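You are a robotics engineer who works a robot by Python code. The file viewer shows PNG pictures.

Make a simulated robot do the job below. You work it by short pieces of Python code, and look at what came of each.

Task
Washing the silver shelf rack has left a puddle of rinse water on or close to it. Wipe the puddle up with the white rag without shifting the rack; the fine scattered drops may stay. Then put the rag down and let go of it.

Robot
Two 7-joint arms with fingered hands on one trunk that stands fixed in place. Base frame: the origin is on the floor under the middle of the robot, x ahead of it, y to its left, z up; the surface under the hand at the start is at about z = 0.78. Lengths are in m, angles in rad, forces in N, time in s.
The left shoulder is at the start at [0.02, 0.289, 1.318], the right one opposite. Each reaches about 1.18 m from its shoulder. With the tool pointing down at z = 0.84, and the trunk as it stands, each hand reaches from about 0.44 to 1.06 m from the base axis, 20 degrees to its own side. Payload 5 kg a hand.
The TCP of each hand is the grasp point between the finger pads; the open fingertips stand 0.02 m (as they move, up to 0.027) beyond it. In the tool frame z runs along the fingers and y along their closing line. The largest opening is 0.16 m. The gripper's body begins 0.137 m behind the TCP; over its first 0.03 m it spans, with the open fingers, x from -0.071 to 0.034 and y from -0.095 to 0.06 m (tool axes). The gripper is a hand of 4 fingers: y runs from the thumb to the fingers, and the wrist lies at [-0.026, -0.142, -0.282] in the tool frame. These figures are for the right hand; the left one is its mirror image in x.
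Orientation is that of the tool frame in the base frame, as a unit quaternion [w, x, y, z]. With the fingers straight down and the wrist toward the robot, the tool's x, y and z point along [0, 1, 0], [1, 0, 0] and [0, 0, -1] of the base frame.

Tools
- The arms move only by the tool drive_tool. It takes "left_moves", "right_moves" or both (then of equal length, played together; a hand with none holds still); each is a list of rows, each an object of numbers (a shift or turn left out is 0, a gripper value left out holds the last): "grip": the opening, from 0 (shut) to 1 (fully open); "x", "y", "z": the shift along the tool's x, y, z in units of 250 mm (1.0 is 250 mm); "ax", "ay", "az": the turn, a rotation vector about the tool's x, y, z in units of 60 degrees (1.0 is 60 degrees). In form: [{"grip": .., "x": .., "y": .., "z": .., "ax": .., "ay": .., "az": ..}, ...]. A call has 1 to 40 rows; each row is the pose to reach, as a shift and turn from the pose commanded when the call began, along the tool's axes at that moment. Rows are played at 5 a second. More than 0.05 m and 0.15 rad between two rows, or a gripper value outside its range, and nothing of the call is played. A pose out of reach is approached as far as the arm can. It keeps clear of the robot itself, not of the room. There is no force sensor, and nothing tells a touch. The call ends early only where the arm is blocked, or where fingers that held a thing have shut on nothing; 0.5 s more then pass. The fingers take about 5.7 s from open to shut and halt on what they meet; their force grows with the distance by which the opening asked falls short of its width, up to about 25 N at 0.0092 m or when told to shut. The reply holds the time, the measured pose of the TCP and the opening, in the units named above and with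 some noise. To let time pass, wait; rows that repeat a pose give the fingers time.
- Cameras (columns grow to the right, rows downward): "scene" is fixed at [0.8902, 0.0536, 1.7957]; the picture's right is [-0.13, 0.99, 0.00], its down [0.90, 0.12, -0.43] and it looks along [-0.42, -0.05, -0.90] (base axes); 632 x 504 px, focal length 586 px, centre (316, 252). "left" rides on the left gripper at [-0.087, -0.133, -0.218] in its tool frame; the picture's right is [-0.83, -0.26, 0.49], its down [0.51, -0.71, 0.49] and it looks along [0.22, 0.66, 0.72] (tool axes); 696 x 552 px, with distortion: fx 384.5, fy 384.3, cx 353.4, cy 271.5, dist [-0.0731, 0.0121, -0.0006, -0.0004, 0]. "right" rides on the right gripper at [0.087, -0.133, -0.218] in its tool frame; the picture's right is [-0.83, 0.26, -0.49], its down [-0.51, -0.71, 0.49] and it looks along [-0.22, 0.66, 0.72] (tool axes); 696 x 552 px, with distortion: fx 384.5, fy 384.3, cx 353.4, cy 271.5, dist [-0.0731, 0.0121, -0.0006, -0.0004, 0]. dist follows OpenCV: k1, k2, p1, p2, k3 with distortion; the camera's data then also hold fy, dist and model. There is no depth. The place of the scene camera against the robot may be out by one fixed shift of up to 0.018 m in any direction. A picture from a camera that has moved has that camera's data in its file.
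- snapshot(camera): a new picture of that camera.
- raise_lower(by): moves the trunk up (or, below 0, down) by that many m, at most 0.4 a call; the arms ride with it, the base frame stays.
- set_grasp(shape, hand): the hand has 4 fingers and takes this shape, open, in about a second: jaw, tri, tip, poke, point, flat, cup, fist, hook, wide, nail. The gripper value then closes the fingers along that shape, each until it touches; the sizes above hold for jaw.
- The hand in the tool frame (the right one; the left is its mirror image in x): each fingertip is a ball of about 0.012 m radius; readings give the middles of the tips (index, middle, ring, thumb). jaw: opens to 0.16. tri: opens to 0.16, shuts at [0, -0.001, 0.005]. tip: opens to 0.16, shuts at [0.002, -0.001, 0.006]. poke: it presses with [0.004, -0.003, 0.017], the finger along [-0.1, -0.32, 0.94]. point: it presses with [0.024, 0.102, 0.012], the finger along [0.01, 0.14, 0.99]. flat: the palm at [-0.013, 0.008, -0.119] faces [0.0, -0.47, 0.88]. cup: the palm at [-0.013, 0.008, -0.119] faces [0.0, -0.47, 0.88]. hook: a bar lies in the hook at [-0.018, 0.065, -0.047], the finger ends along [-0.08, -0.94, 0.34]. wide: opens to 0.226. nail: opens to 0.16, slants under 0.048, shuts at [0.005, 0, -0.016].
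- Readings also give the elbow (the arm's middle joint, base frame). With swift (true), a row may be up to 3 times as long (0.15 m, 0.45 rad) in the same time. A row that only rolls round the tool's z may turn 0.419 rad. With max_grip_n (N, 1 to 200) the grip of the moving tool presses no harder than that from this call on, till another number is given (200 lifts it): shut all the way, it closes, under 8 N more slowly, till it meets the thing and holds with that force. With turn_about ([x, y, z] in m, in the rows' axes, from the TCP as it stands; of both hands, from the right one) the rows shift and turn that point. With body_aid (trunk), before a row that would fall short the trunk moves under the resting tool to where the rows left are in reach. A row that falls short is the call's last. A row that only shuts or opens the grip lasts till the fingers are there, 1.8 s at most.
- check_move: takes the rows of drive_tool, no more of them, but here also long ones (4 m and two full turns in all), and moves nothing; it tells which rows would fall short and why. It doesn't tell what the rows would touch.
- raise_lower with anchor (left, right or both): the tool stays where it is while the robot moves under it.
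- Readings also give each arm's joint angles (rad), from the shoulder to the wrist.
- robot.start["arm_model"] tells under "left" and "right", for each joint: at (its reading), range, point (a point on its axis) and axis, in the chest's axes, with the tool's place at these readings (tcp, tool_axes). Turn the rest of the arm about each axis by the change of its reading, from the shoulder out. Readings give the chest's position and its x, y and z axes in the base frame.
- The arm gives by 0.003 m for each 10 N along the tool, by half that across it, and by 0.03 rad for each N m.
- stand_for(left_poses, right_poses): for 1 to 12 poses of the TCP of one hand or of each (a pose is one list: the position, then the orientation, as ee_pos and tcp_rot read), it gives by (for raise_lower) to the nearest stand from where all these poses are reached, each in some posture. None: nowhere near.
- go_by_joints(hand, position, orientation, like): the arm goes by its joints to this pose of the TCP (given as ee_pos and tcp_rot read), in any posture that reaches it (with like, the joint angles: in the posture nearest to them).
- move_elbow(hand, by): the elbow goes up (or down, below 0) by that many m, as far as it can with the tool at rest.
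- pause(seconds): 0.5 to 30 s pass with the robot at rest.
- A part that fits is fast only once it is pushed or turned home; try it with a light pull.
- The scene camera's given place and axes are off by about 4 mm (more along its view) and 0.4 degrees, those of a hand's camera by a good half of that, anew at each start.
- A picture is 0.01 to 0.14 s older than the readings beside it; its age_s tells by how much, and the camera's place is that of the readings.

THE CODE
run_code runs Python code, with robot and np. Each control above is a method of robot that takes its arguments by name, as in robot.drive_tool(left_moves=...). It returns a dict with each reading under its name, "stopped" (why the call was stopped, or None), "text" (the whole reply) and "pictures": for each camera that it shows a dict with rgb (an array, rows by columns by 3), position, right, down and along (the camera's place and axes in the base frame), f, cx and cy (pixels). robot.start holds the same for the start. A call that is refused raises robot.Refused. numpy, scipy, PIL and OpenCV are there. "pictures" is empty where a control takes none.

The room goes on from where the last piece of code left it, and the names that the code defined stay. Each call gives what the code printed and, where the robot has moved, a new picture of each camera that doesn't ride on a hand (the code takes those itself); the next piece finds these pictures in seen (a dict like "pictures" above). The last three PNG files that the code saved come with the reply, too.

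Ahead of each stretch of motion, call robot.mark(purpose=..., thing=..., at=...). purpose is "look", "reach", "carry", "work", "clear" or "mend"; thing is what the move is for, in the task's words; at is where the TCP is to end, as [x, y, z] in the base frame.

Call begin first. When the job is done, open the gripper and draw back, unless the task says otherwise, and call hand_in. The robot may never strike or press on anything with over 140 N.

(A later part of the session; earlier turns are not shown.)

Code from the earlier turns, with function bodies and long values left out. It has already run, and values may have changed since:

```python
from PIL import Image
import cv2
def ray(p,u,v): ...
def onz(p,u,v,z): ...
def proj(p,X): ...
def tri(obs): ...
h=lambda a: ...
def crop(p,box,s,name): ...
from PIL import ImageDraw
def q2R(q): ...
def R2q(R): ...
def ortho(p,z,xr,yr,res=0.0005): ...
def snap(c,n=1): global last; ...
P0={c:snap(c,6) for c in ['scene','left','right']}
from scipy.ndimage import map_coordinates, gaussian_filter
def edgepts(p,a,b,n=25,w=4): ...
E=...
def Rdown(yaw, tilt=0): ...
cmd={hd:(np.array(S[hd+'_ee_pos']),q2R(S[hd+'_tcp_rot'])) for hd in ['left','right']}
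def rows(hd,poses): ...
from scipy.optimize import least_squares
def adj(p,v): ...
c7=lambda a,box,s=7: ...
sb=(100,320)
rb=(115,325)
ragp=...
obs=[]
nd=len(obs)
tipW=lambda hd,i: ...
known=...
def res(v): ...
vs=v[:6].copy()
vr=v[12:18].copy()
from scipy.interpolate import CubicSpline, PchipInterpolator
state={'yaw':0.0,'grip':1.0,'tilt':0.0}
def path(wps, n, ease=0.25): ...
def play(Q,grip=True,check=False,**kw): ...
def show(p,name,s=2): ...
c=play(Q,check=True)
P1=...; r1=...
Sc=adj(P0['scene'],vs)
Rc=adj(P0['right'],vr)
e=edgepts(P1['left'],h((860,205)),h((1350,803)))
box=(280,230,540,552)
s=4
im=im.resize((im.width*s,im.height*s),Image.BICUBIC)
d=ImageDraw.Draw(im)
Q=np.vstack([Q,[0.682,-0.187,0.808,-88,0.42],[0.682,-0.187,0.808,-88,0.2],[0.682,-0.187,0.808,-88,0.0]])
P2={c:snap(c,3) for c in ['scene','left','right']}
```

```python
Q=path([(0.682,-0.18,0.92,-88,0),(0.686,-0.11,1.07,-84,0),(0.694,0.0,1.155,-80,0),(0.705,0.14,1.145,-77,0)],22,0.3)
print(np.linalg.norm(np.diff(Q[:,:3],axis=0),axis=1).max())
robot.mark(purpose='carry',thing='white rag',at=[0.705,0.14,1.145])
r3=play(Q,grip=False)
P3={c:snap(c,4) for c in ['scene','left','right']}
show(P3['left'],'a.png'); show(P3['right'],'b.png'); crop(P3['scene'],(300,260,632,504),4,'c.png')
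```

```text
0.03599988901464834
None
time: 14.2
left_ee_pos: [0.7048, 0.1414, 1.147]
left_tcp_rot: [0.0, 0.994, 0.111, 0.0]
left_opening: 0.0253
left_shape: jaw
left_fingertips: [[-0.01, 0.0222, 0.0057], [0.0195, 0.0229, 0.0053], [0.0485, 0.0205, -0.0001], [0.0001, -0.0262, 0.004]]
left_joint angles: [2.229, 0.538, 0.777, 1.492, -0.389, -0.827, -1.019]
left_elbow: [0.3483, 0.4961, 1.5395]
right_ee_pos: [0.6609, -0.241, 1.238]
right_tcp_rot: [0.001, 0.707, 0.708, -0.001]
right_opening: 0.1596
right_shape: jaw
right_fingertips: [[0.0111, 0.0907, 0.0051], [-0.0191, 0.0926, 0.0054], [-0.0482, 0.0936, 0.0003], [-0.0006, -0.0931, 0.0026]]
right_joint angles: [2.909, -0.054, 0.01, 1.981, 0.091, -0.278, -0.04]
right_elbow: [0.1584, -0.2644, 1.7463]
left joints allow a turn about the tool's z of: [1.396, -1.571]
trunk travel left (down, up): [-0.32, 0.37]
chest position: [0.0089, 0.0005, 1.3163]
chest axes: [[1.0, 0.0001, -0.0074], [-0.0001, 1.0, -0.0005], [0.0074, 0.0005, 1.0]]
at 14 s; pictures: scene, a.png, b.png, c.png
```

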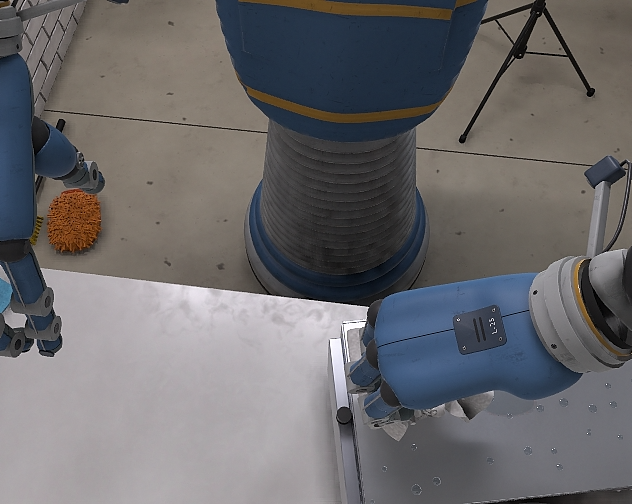

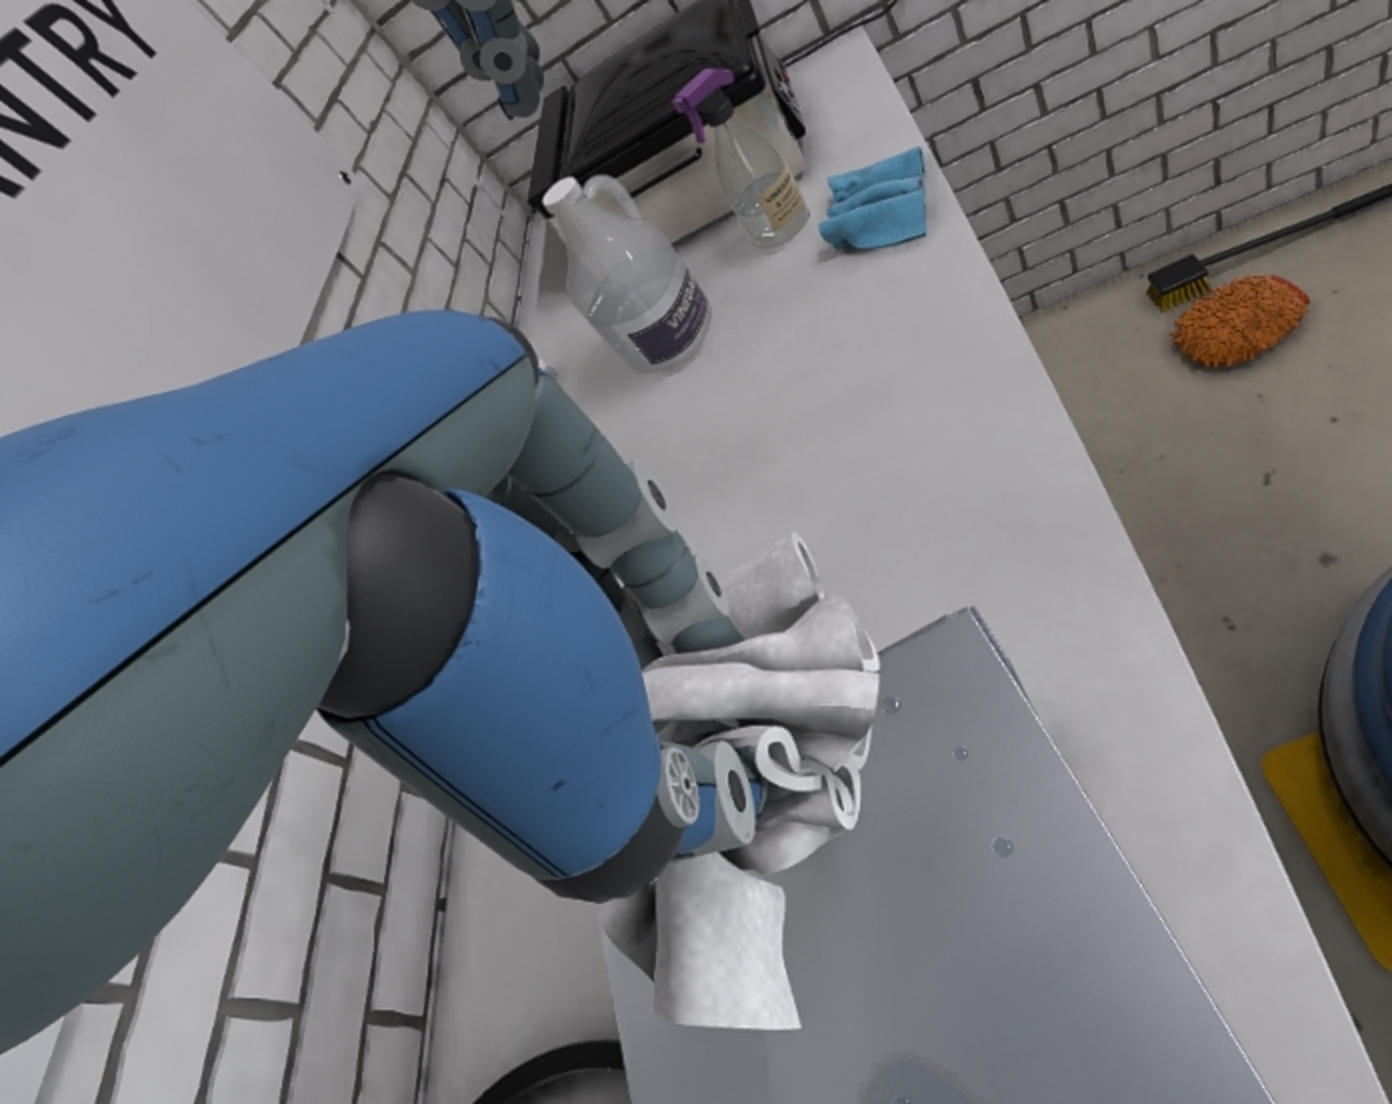

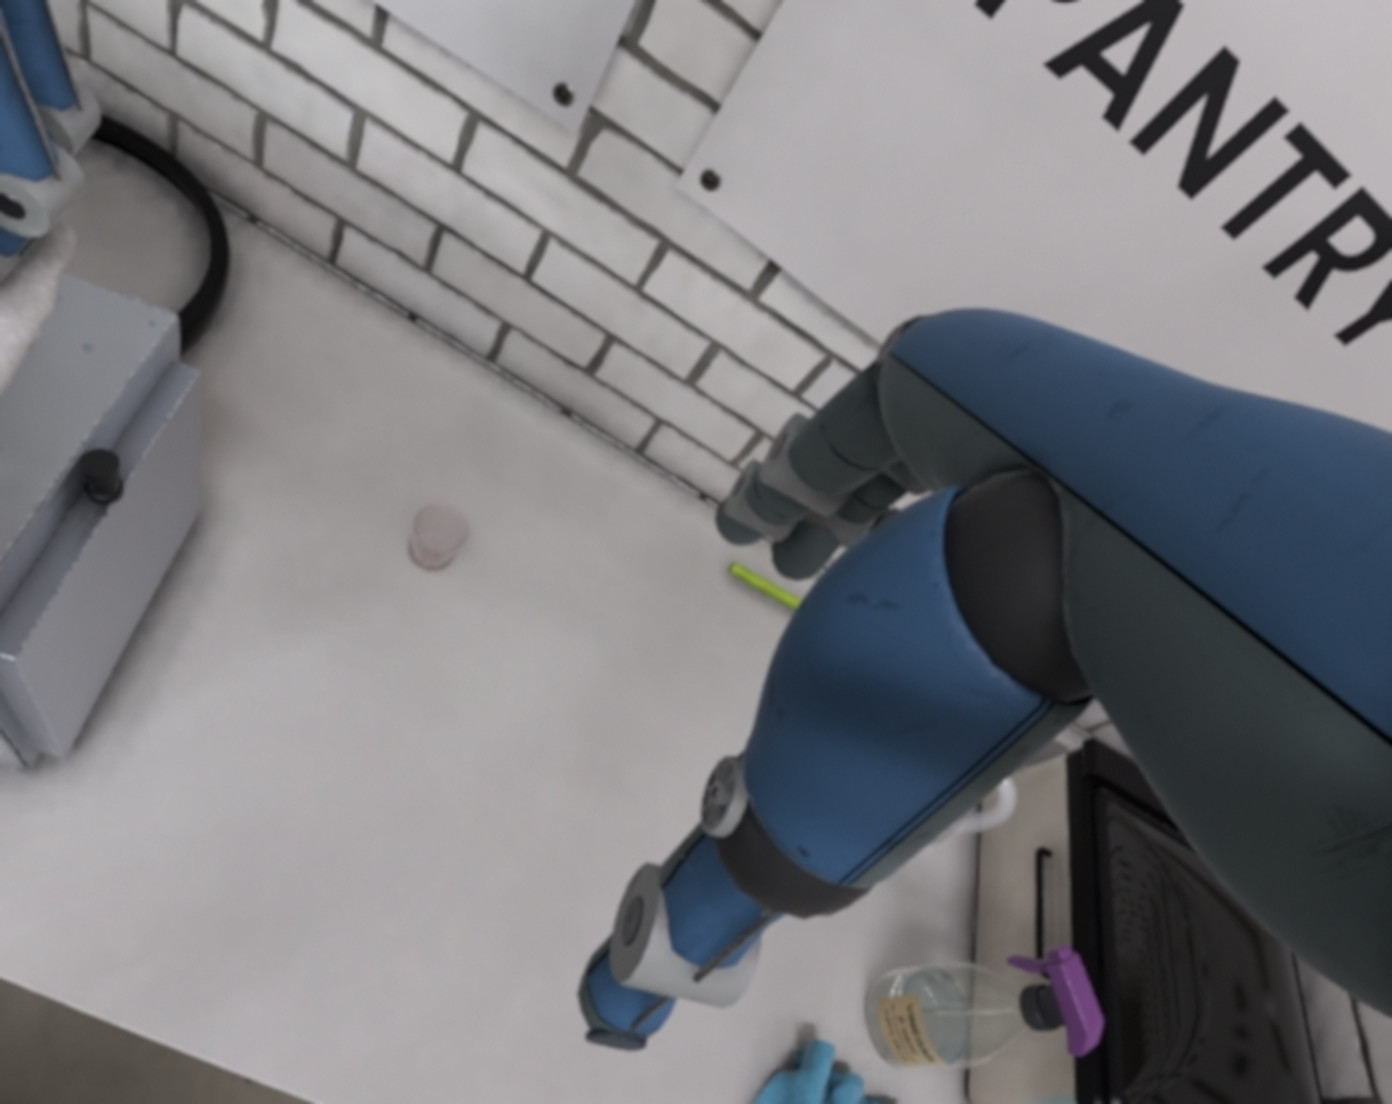

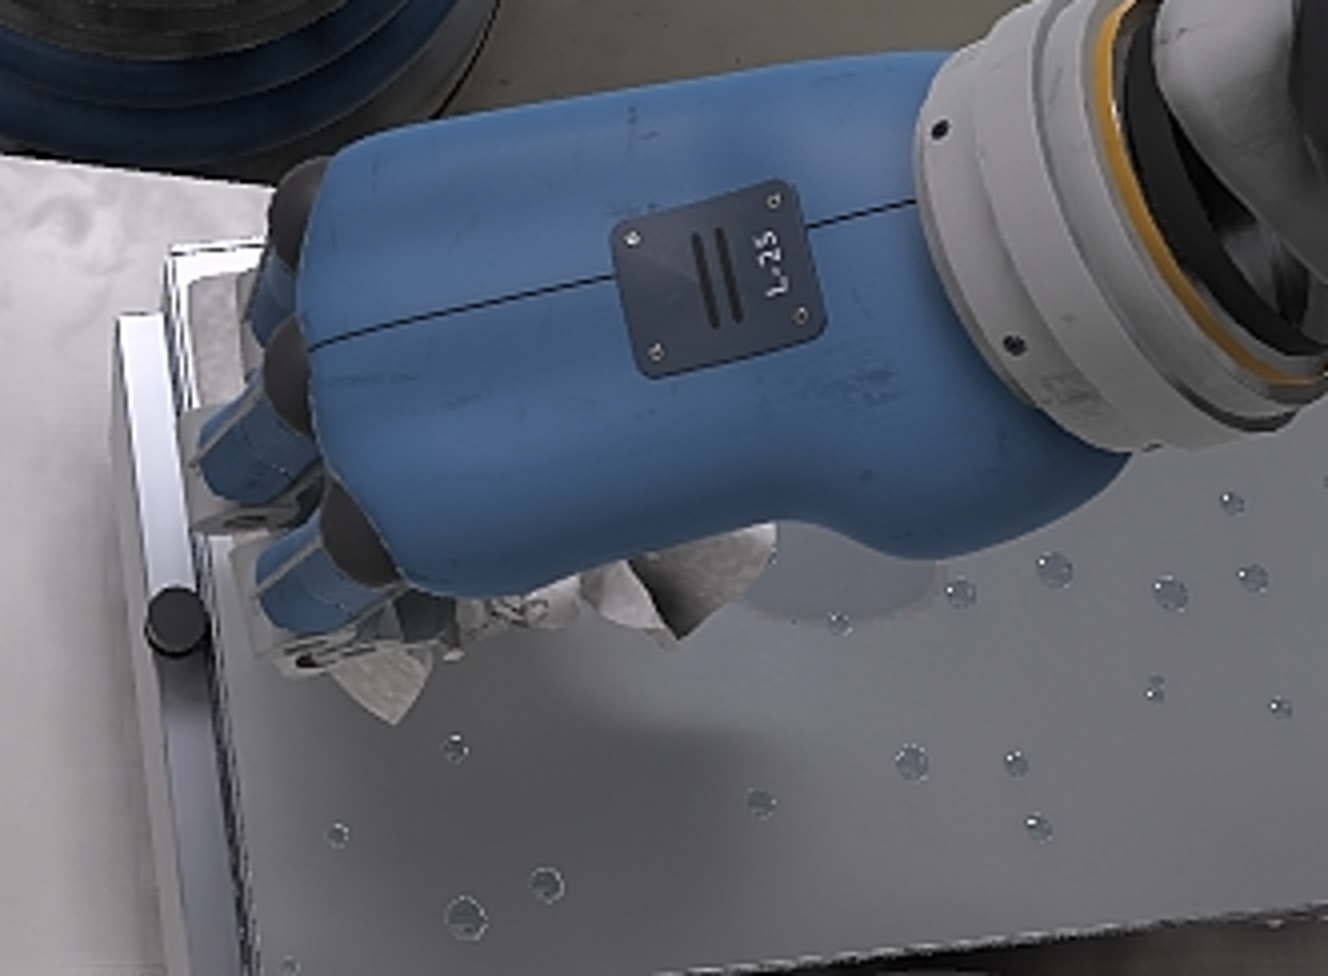

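```python
def adjc(p,v):
    # offsets in the camera's own axes
    B=np.stack([p['right'],p['down'],p['along']],1); return adj(p,np.r_[B@v[:3],B@v[3:]])
views={'scene':(P0['scene'],0),'left':(P0['left'],1),'right':(P0['right'],2),'l1':(P1['left'],1),'l3':(P3['left'],1),'l2':(P2['left'],1)}
ob=[dict(o) for o in obs]
ob[0]['l3']=h((891,705)); ob[1]['l3']=h((961,752)); ob[2]['l3']=h((1002,846))
ks=list(ragp)
for k,u in {'r2near':(899,658),'r3near':(956,749),'r4near':(903,830),'r4far':(648,1000)}.items(): ob[nd+1+ks.index(k)]['l1']=h(u)
ob.append({'l1':h((808,250)),'l2':h((759,162)),'l3':h((926,235))})
ob.append({'l1':h((779,123)),'l2':h((734,36)),'l3':h((921,146))})
ob.append({'l1':h((1287,527)),'l2':h((1288,494)),'l3':h((1268,478)),'scene':h((335,525))})
ob.append({'l1':h((1349,442)),'l2':h((1354,407)),'l3':h((1337,420)),'scene':h((316,445))})
X0=np.array([tri([(views[c][0],*o[c]) for c in o])[0] for o in ob])
lv=['left','l1','l2','l3']
def mk(v):
    C={}
    for c,(p,i) in views.items():
        w=v[6*i:6*i+6].copy()
        if c in lv: j=lv.index(c); w=w+v[19+6*j:25+6*j]
        C[c]=adjc(p,w)
    return C
def res(v):
    C=mk(v); X=v[43:].reshape(-1,3); r=[]
    r+=list(v[0:3]/0.01)+list(v[3:6]/0.006)+list(v[6:9]/0.0025)+list(v[9:12]/0.004)+list(v[12:15]/0.0025)+list(v[15:18]/0.004)
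    r+=list(v[19:43]/np.tile([0.0005]*3+[0.001]*3,4))
    for j,(o,x) in enumerate(zip(ob,X)):
        for c in o: r+=list((proj(C[c],x)-o[c])/(0.5 if j<nd else 1.0))
    for c,x,u in known: r+=list((proj(C[c],x)-u)/2)
    r+=list((X[:nd,2]-v[18])/0.0005)+list(X[-2:,2]/0.003)
    return np.array(r)
sol=least_squares(res,np.r_[np.zeros(18),1.0,np.zeros(24),X0.ravel()],x_scale=0.01); v=sol.x
print(v[:18].reshape(3,6),v[18],np.sqrt(np.linalg.inv(sol.jac.T@sol.jac)[18,18]),np.sqrt(np.mean(sol.fun**2)))
print(v[19:43].reshape(4,6)); X=v[43:].reshape(-1,3); print(X[nd:]); C=mk(v); zr=v[18]; vS=v[:6].copy(); vL=v[6:12].copy(); vR=v[12:18].copy()
for j in range(3): print(tri([(P0['left'],*ob[j]['left']),(P3['left'],*ob[j]['l3'])]))
ortho(adjc(P1['scene'],vS),zr,(0.54,0.86),(0.04,0.5),0.0004).save('a.png')
# the pad's outline in the tool frame
R=q2R(r3['left_tcp_rot']); t=np.array(r3['left_ee_pos'])
for u in [(822,597),(865,765),(853,828),(775,872),(800,1027),(660,1020),(605,925),(795,535)]:
    print(u,R.T@(onz(C['l3'],*h(u),t[2]-0.025)-t))
for u in [(397,722),(680,640),(775,530),(190,285)]:
    print(u,R.T@(onz(C['scene'],*c7(u,(300,260),4),t[2]-0.025)-t))
```

```text
[[ 0.0034 -0.0068  0.0028 -0.002  -0.004   0.0016]
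 [-0.0002 -0.0009 -0.0003  0.0034  0.0022 -0.0011]
 [-0.0007 -0.0013 -0.0035 -0.0016 -0.0022  0.0006]] 1.007794842358271 0.0016380585894799238 0.411881775115954
[[-0.0003  0.      0.0001  0.0001 -0.0005  0.0001]
 [-0.     -0.     -0.0001  0.0002  0.0005  0.0001]
 [-0.0001  0.0001  0.0001 -0.0004 -0.0003  0.0001]
 [ 0.0004 -0.0001 -0.0001  0.0003  0.0005 -0.0004]]
[[ 0.7448  0.0715  1.0018]
 [ 0.6224 -0.2177  0.8074]
 [ 0.7432 -0.2156  0.804 ]
 [ 0.6175 -0.1722  0.8064]
 [ 0.6461 -0.1474  0.8227]
 [ 0.6449 -0.3024  0.8165]
 [ 0.7543 -0.2675  0.8165]
 [ 0.7236 -0.1972  0.8248]
 [ 0.7718 -0.1297  0.8067]
 [ 0.7691 -0.0862  0.7868]
 [ 0.6502 -0.3253  0.7843]
 [ 1.1996  0.2812  0.78  ]
 [ 1.1936  0.0763  0.788 ]
 [ 1.1958 -0.1304  0.7856]
 [ 1.2027 -0.3287  0.7793]
 [ 0.5582 -0.5429  0.7847]
 [ 0.5226 -0.6811  0.8084]
 [ 0.1488 -0.551   0.0002]
 [ 0.0047 -0.6194 -0.0003]]
(array([0.6745, 0.0947, 0.9967]), [0.0015764478342659286, 0.0015764478342659336])
(array([0.6462, 0.1278, 0.9986]), [0.001394563588170437, 0.0013945635881707507])
(array([0.6399, 0.1719, 0.9927]), [0.0016309834797288596, 0.0016309834797289568])
(822, 597) [-0.0516  0.0348  0.025 ]
(865, 765) [-0.0408 -0.0322  0.025 ]
(853, 828) [-0.0291 -0.0491  0.025 ]
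(775, 872) [ 0.0009 -0.0511  0.025 ]
(800, 1027) [ 0.0084 -0.0958  0.025 ]
(660, 1020) [ 0.0543 -0.0788  0.025 ]
(605, 925) [ 0.0684 -0.0427  0.025 ]
(795, 535) [-0.0525  0.0681  0.025 ]
(397, 722) [0.0766 0.0262 0.025 ]
(680, 640) [ 0.0623 -0.0561  0.025 ]
(775, 530) [ 0.0348 -0.0893  0.025 ]
(190, 285) [-0.0534  0.0684  0.025 ]
at 14 s; pictures: a.png
```

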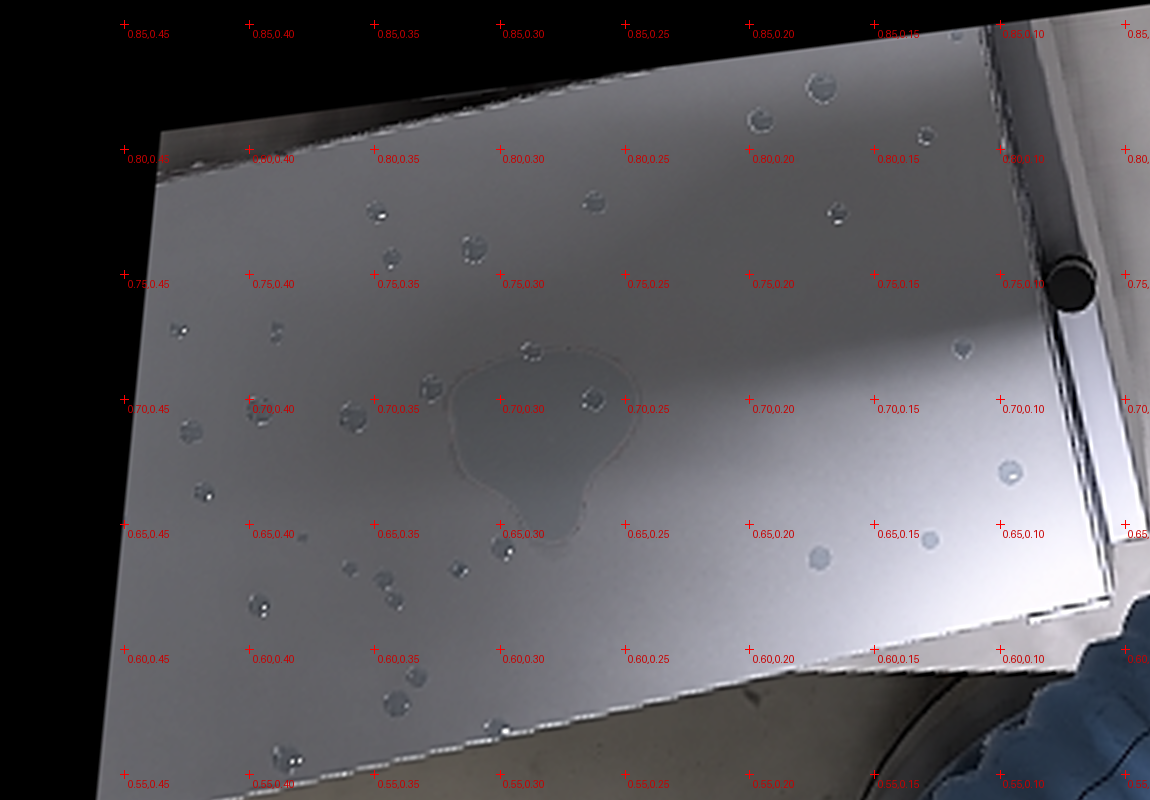

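```python
Q=path([(0.696,0.178,1.095,-77,0),(0.689,0.202,1.039,-77,0)],9,0.45)
robot.mark(purpose='carry',thing='white rag',at=[0.689,0.202,1.039])
r4=play(Q,grip=False)
P4={c:snap(c,4) for c in ['scene','left']}
show(P4['left'],'a.png'); crop(P4['scene'],(300,260,632,504),4,'c.png')
```

```text
None
time: 17.4
left_ee_pos: [0.6878, 0.2013, 1.0411]
left_tcp_rot: [0.0, 0.994, 0.112, 0.0]
left_opening: 0.0253
left_shape: jaw
left_fingertips: [[-0.01, 0.0222, 0.0057], [0.0195, 0.0229, 0.0053], [0.0485, 0.0205, -0.0001], [0.0001, -0.0262, 0.004]]
left_joint angles: [2.122, 0.654, 0.731, 1.574, -0.459, -0.719, -1.122]
left_elbow: [0.3479, 0.5434, 1.4889]
right_ee_pos: [0.6609, -0.2405, 1.2382]
right_tcp_rot: [0.001, 0.707, 0.708, -0.001]
right_opening: 0.1596
right_shape: jaw
right_fingertips: [[0.0111, 0.0907, 0.0051], [-0.0191, 0.0926, 0.0054], [-0.0482, 0.0936, 0.0003], [-0.0006, -0.0931, 0.0026]]
right_joint angles: [2.909, -0.054, 0.01, 1.981, 0.091, -0.278, -0.04]
right_elbow: [0.157, -0.2646, 1.7459]
left joints allow a turn about the tool's z of: [2.269, -1.571]
trunk travel left (down, up): [-0.32, 0.37]
chest position: [0.0091, 0.0015, 1.3171]
chest axes: [[1.0, 0.0, -0.0073], [-0.0001, 1.0, -0.001], [0.0073, 0.001, 1.0]]
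at 17 s; pictures: scene, a.png, c.png
```

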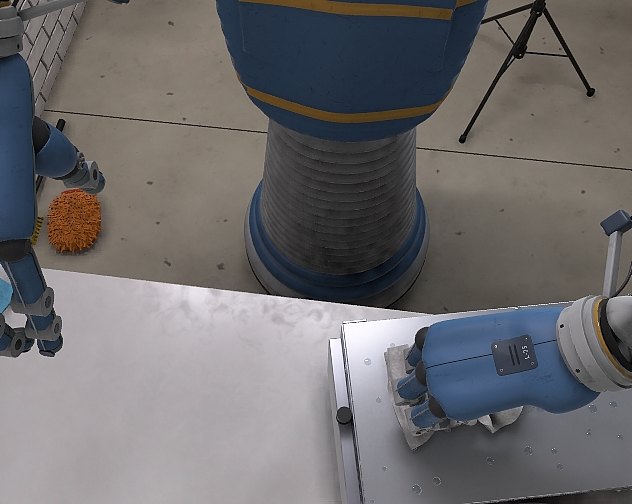

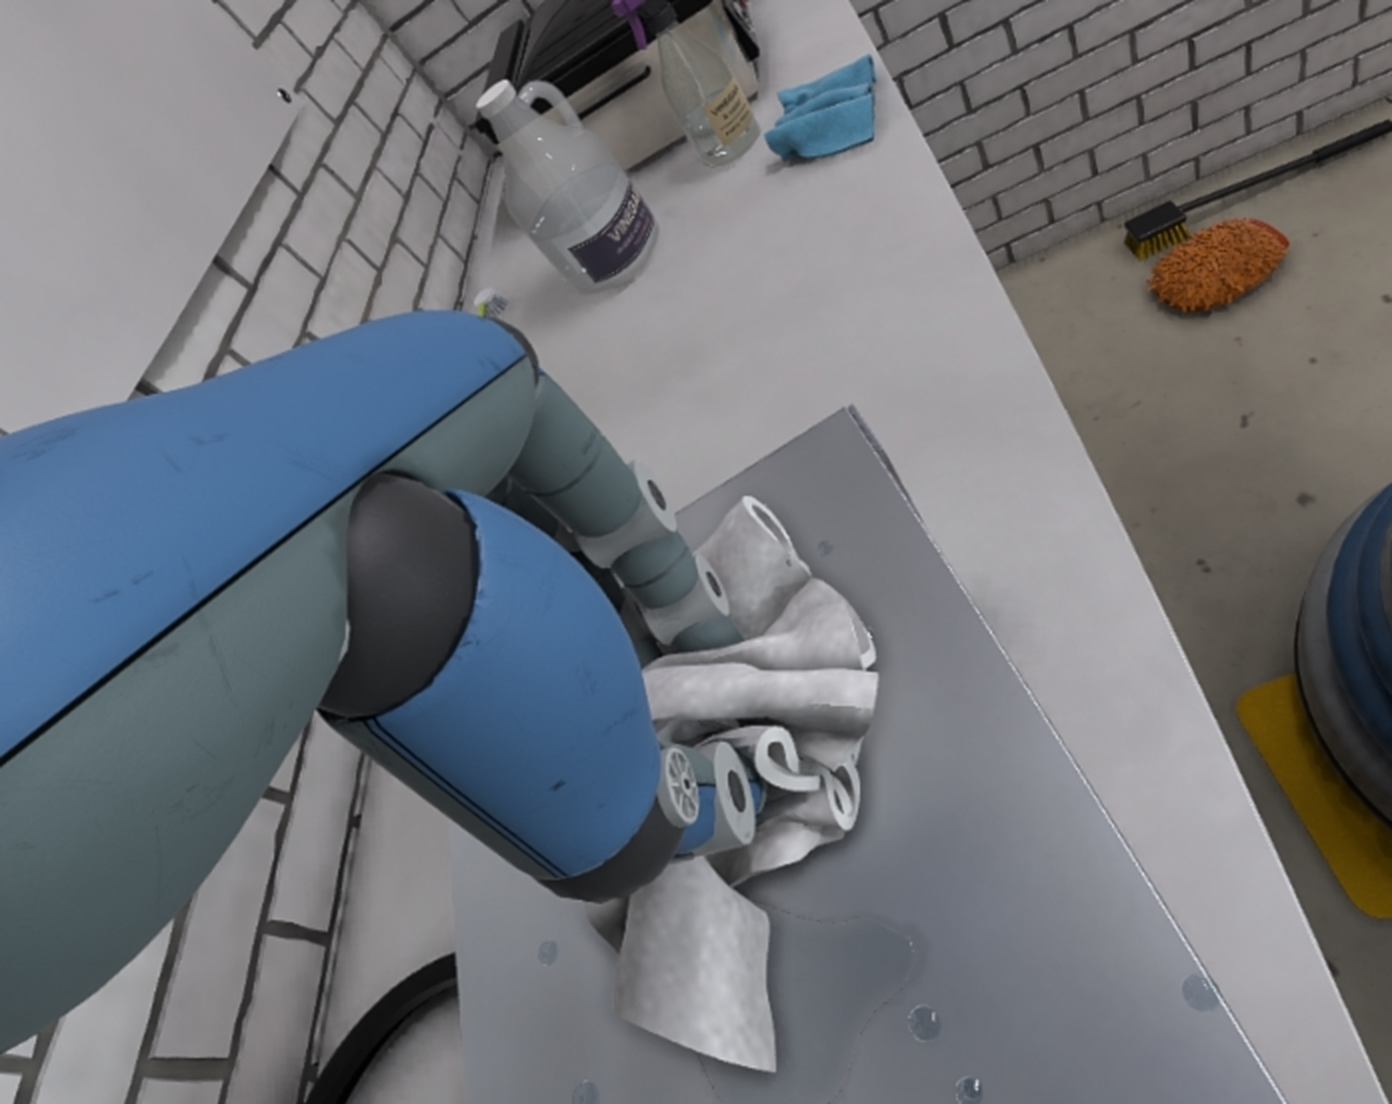

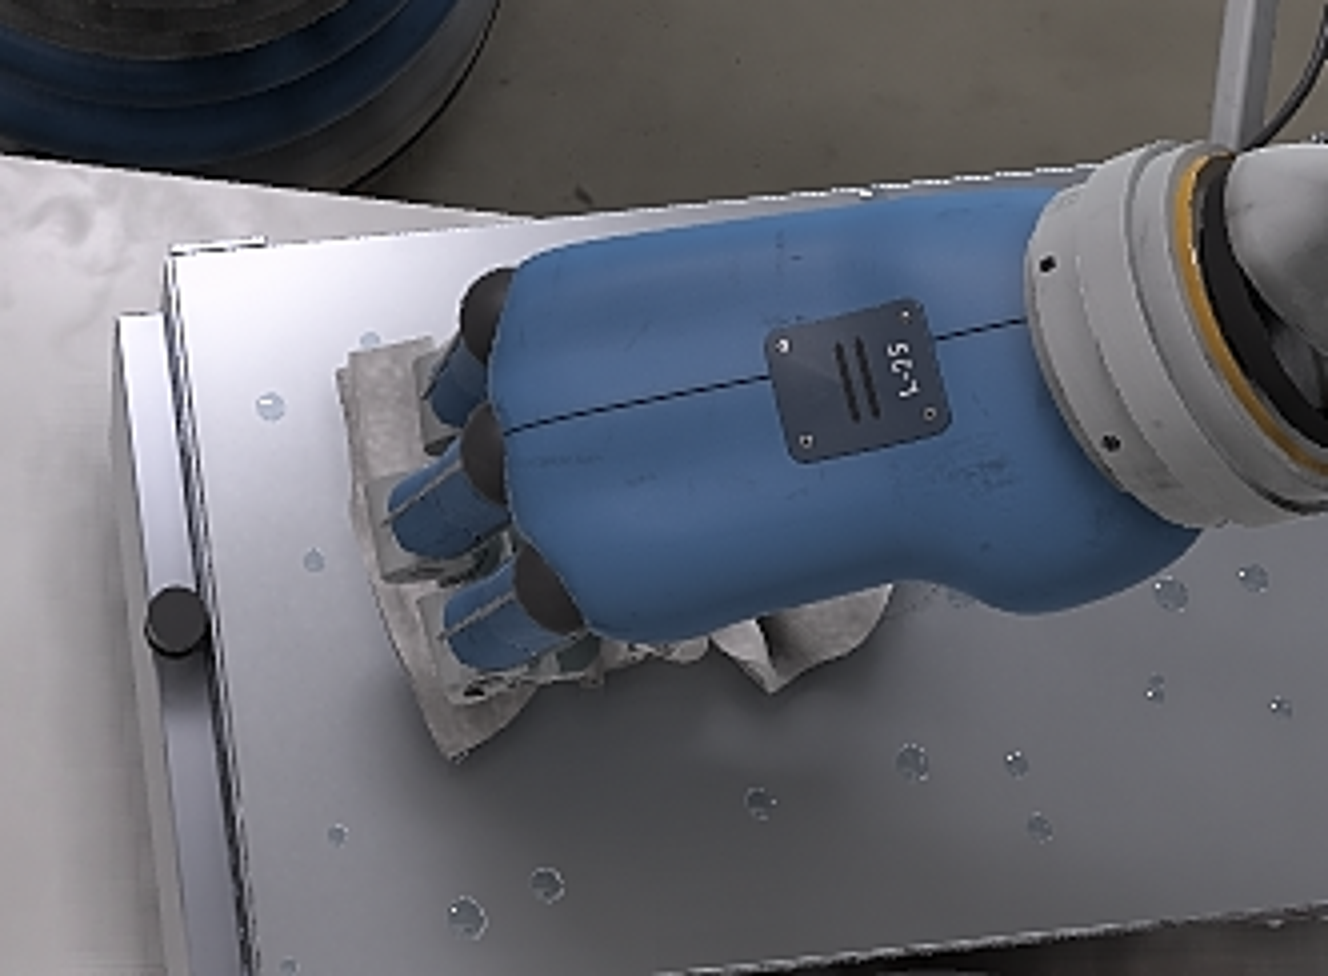

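```python
L4=adjc(P4['left'],vL); Sc=adjc(P1['scene'],vS); zs=[]
for a,b in [((925,1022),(789,313)),((970,1090),(841,295)),((548,952),(680,722)),((825,548),(290,262))]:
    t=tri([(L4,*h(a)),(Sc,*c7(b,(320,280),4))]); print(t); zs.append(t[0][2])
zw=float(np.clip(np.mean(zs)+0.029,1.035,1.039)); print(zw)
line=lambda s,o=0:np.array([0.671,0.280])+s*np.array([-0.225,0.974])+o*np.array([0.974,0.225])
Q=path([(*line(-0.06),zw,-77,0),(*line(0.135),zw,-77,0)],22,0.15)
robot.mark(purpose='work',thing='puddle',at=[float(x) for x in Q[-1,:3]])
r5=play(Q,grip=False)
P5={c:snap(c,6) for c in ['scene','left']}
show(P5['left'],'a.png'); crop(P5['scene'],(320,280,632,504),4,'c.png')
```

```text
(array([0.6415, 0.2978, 1.0111]), [0.0003314251464853791, 0.0003314251464854574])
(array([0.6328, 0.3154, 1.0111]), [0.0001651111430219365, 0.0001651111430219703])
(array([0.7789, 0.2616, 1.0099]), [0.00018466870700627061, 0.00018466870700629008])
(array([0.6449, 0.128 , 1.0097]), [0.0004729477137967254, 0.0004729477137967394])
1.039
None
time: 22.4
left_ee_pos: [0.6409, 0.4089, 1.039]
left_tcp_rot: [0.002, 0.994, 0.113, 0.001]
left_opening: 0.0253
left_shape: jaw
left_fingertips: [[-0.01, 0.0222, 0.0057], [0.0195, 0.0229, 0.0053], [0.0485, 0.0205, -0.0001], [0.0001, -0.0262, 0.004]]
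left_joint angles: [2.224, 0.997, 0.637, 1.562, -0.543, -0.958, -1.326]
left_elbow: [0.245, 0.6528, 1.4492]
right_ee_pos: [0.6609, -0.2405, 1.2381]
right_tcp_rot: [0.001, 0.707, 0.708, -0.001]
right_opening: 0.1596
right_shape: jaw
right_fingertips: [[0.0111, 0.0907, 0.0051], [-0.0191, 0.0926, 0.0054], [-0.0482, 0.0936, 0.0003], [-0.0006, -0.0931, 0.0026]]
right_joint angles: [2.908, -0.049, 0.009, 1.979, 0.091, -0.278, -0.042]
right_elbow: [0.1579, -0.2693, 1.7432]
left joints allow a turn about the tool's z of: [2.269, -2.269]
trunk travel left (down, up): [-0.32, 0.37]
chest position: [0.0087, 0.0027, 1.3166]
chest axes: [[1.0, 0.0, -0.0067], [0.0, 1.0, -0.0021], [0.0067, 0.0021, 1.0]]
at 22 s; pictures: scene, a.png, c.png
```

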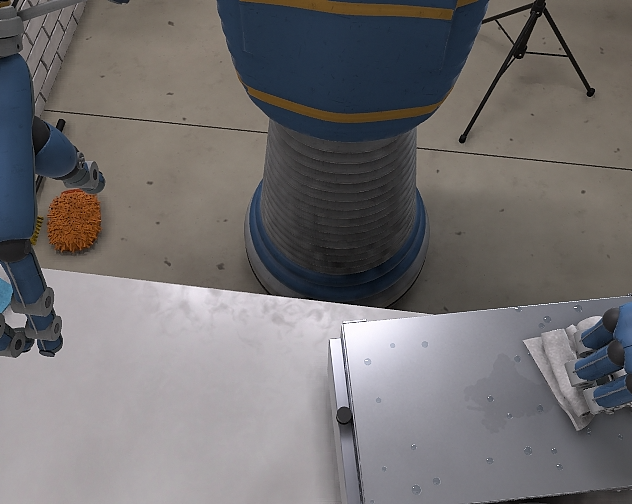

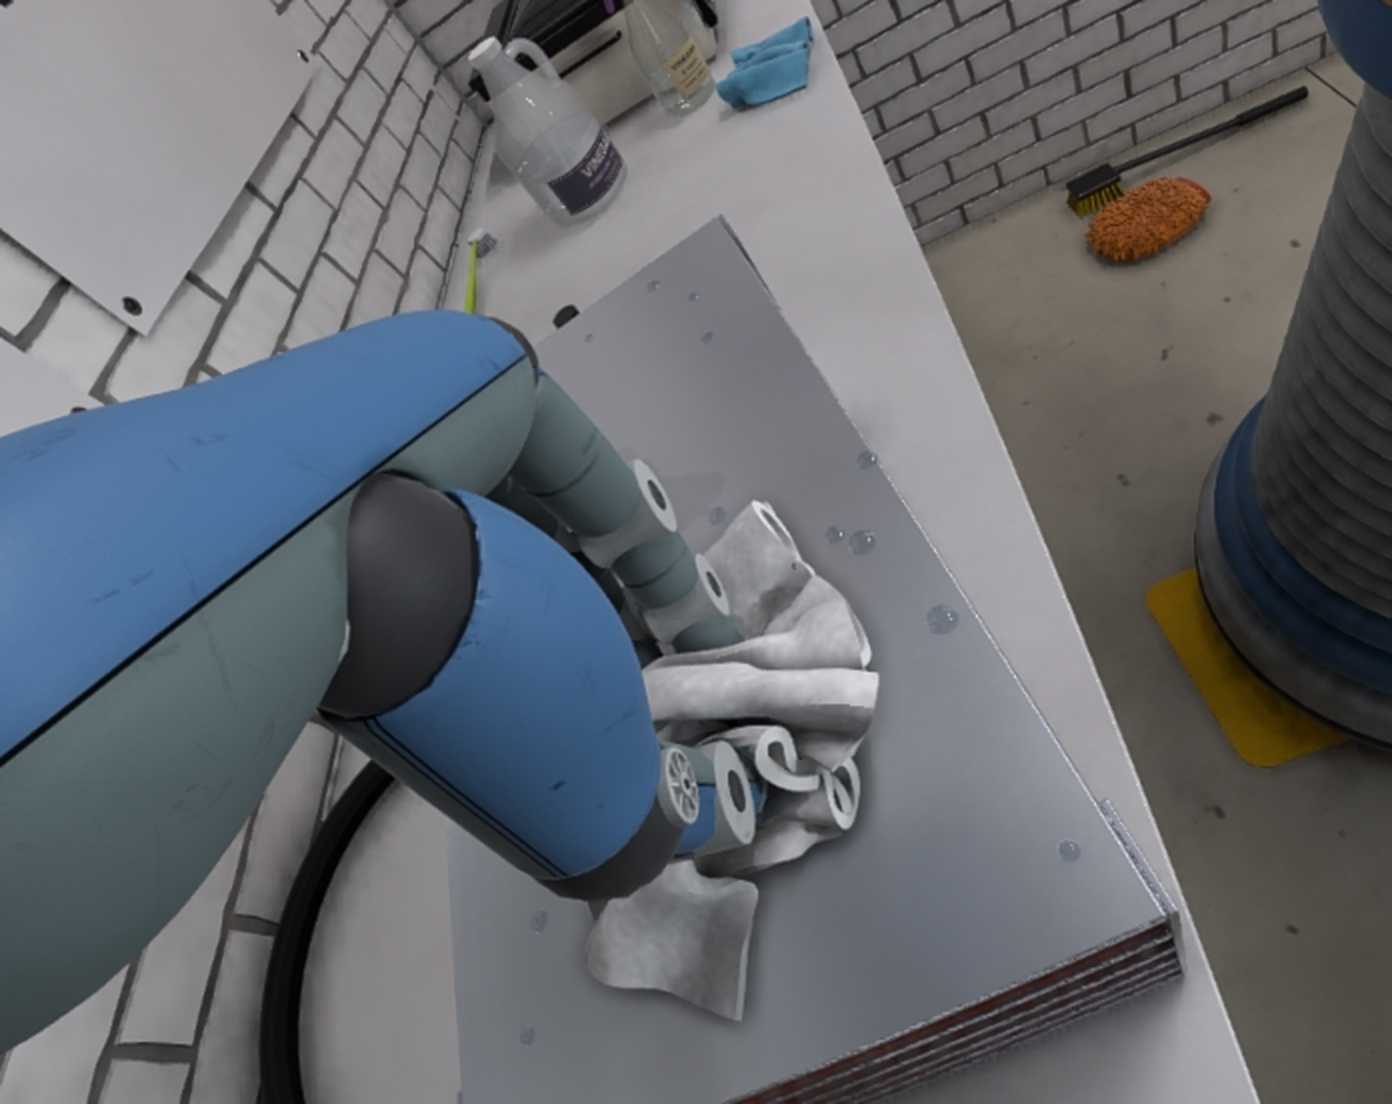

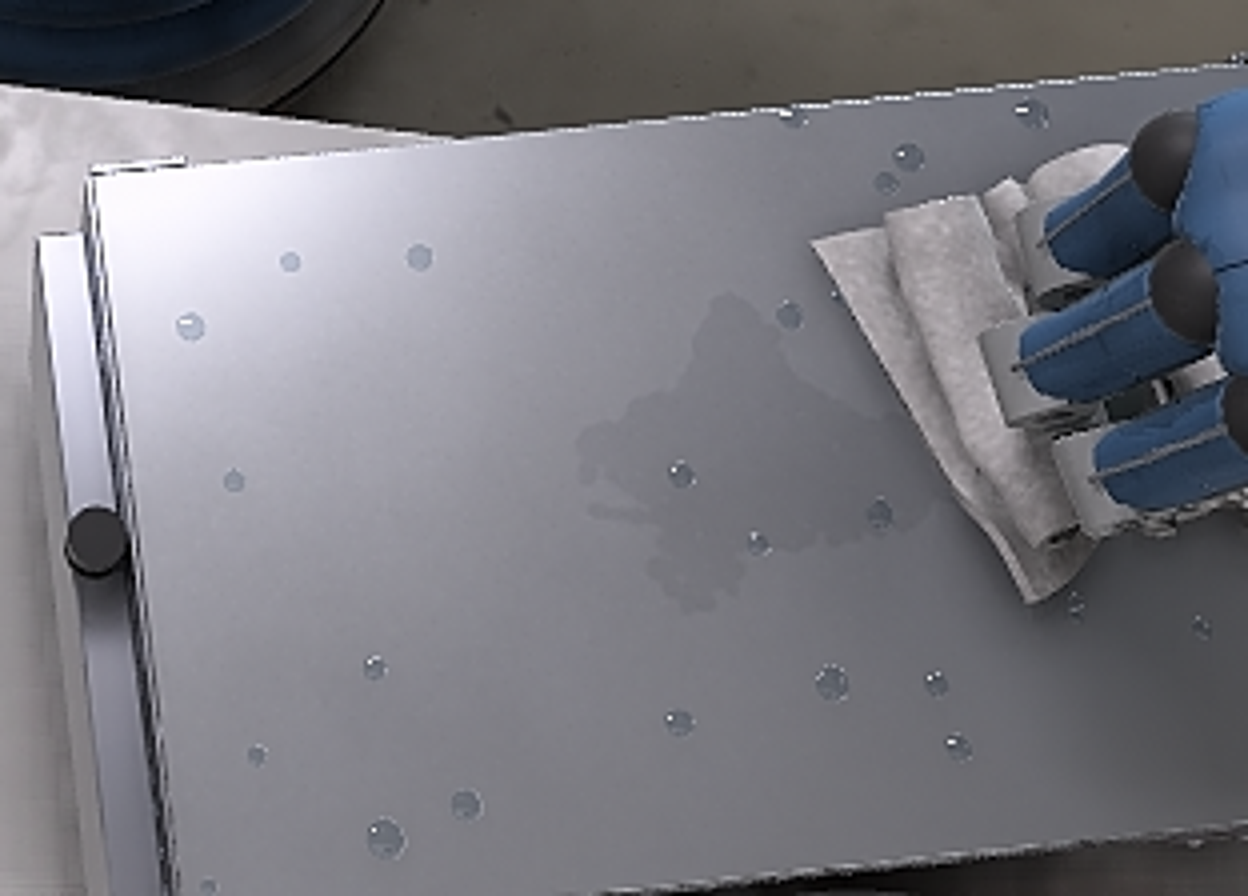

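```python
def enh(im,sig=60,g=6):
    a=np.asarray(im).astype(float); b=np.stack([gaussian_filter(a[...,i],sig) for i in range(3)],-1)
    return Image.fromarray(np.clip(128+g*(a-b),0,255).astype(np.uint8))
o=ortho(adjc(P5['scene'],vS),1.009,(0.59,0.79),(0.16,0.42),0.00025); o.save('a.png'); enh(o,80,7).save('b.png')
def rackshift(p):
    out=[]
    for (u0,v0,u1,v1) in [(326,314,372,350),(330,400,362,430),(405,472,450,500)]:
        a=P0['scene']['rgb'][v0:v1,u0:u1].mean(2).astype(np.float32); b=p['rgb'][v0:v1,u0:u1].mean(2).astype(np.float32)
        w=cv2.createHanningWindow(a.shape[::-1],cv2.CV_32F); out.append(cv2.phaseCorrelate(a-a.mean(),b-b.mean(),w)[0])
    return np.array(out)
print(rackshift(P0['scene']),rackshift(P5['scene']))
```

```text
[[0.  0. ]
 [0.  0. ]
 [0.5 0. ]] [[ 0.0032  0.0301]
 [-0.0106  0.0007]
 [ 0.4934 -0.0651]]
at 22 s; pictures: a.png, b.png
```

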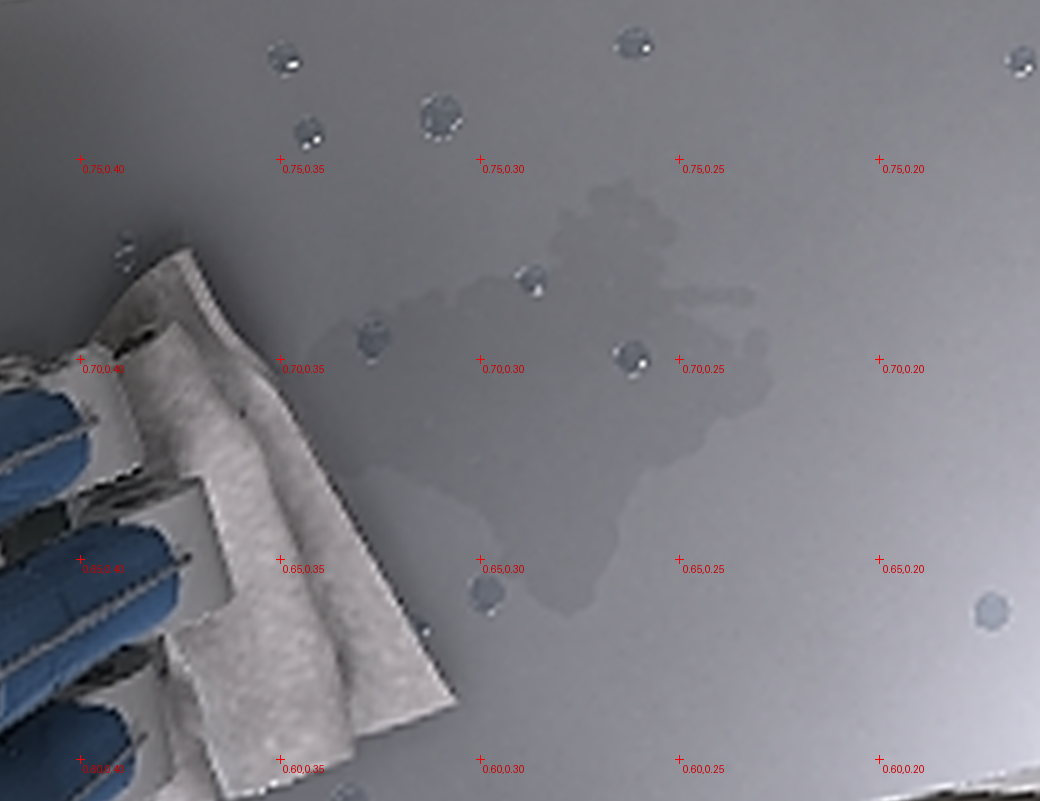

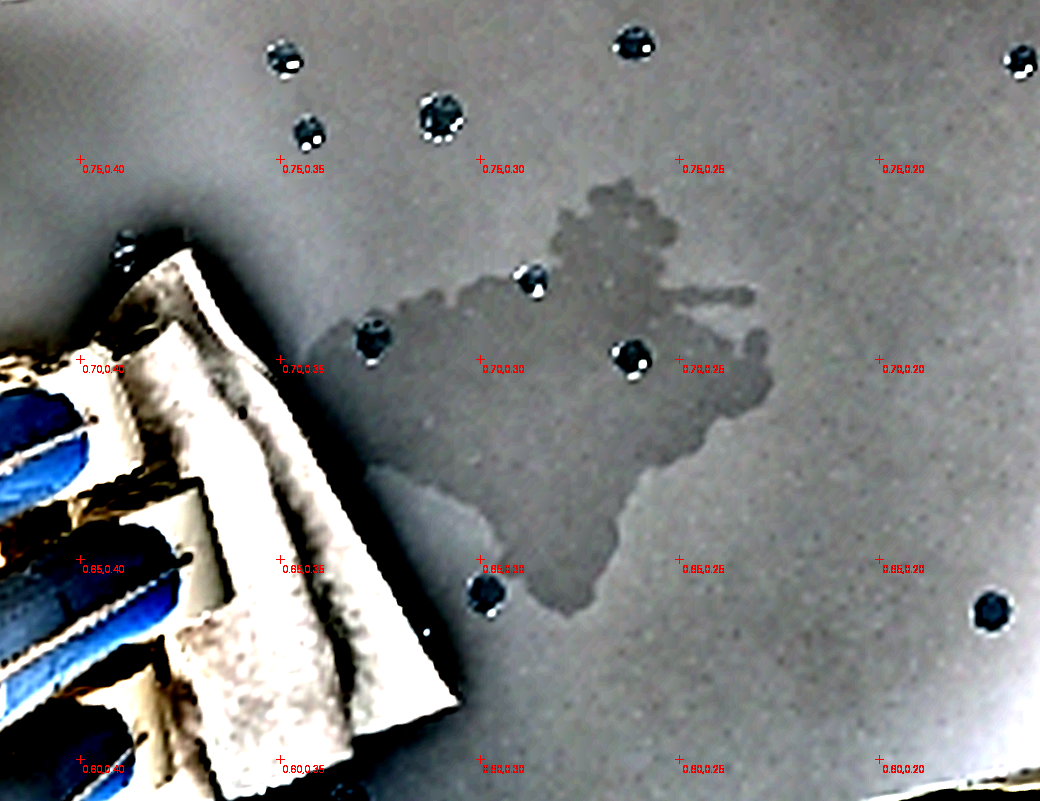

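```python
zw=1.037
Q=path([(*line(0.10,0.008),zw,-77,0),(*line(-0.12,0.008),zw,-77,0)],26,0.15)
robot.mark(purpose='work',thing='puddle',at=[float(x) for x in Q[-1,:3]])
r6=play(Q,grip=False)
P6={c:snap(c,6) for c in ['scene','left']}
show(P6['left'],'a.png'); crop(P6['scene'],(320,280,632,504),4,'c.png')
crop(P6['left'],(220,380,620,552),3,'b.png'); enh(Image.open('b.png'),50,6).save('b.png')
print(rackshift(P6['scene']))
```

```text
None
time: 27.9
left_ee_pos: [0.7056, 0.1658, 1.0375]
left_tcp_rot: [-0.001, 0.994, 0.111, 0.0]
left_opening: 0.0253
left_shape: jaw
left_fingertips: [[-0.01, 0.0222, 0.0057], [0.0195, 0.0229, 0.0053], [0.0485, 0.0205, -0.0001], [0.0001, -0.0262, 0.004]]
left_joint angles: [2.089, 0.578, 0.752, 1.525, -0.438, -0.702, -1.1]
left_elbow: [0.3684, 0.5151, 1.4888]
right_ee_pos: [0.6608, -0.2407, 1.2381]
right_tcp_rot: [0.001, 0.707, 0.708, -0.001]
right_opening: 0.1596
right_shape: jaw
right_fingertips: [[0.0111, 0.0907, 0.0051], [-0.0191, 0.0926, 0.0054], [-0.0482, 0.0936, 0.0003], [-0.0006, -0.0931, 0.0026]]
right_joint angles: [2.909, -0.054, 0.01, 1.983, 0.091, -0.276, -0.04]
right_elbow: [0.1578, -0.266, 1.7476]
left joints allow a turn about the tool's z of: [2.269, -1.571]
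trunk travel left (down, up): [-0.32, 0.37]
chest position: [0.01, 0.0016, 1.3179]
chest axes: [[1.0, 0.0, -0.0073], [0.0, 1.0, -0.0008], [0.0073, 0.0008, 1.0]]
[[-0.0011  0.0317]
 [-0.0114 -0.0106]
 [-1.6519  0.5706]]
at 28 s; pictures: scene, a.png, c.png, b.png
```

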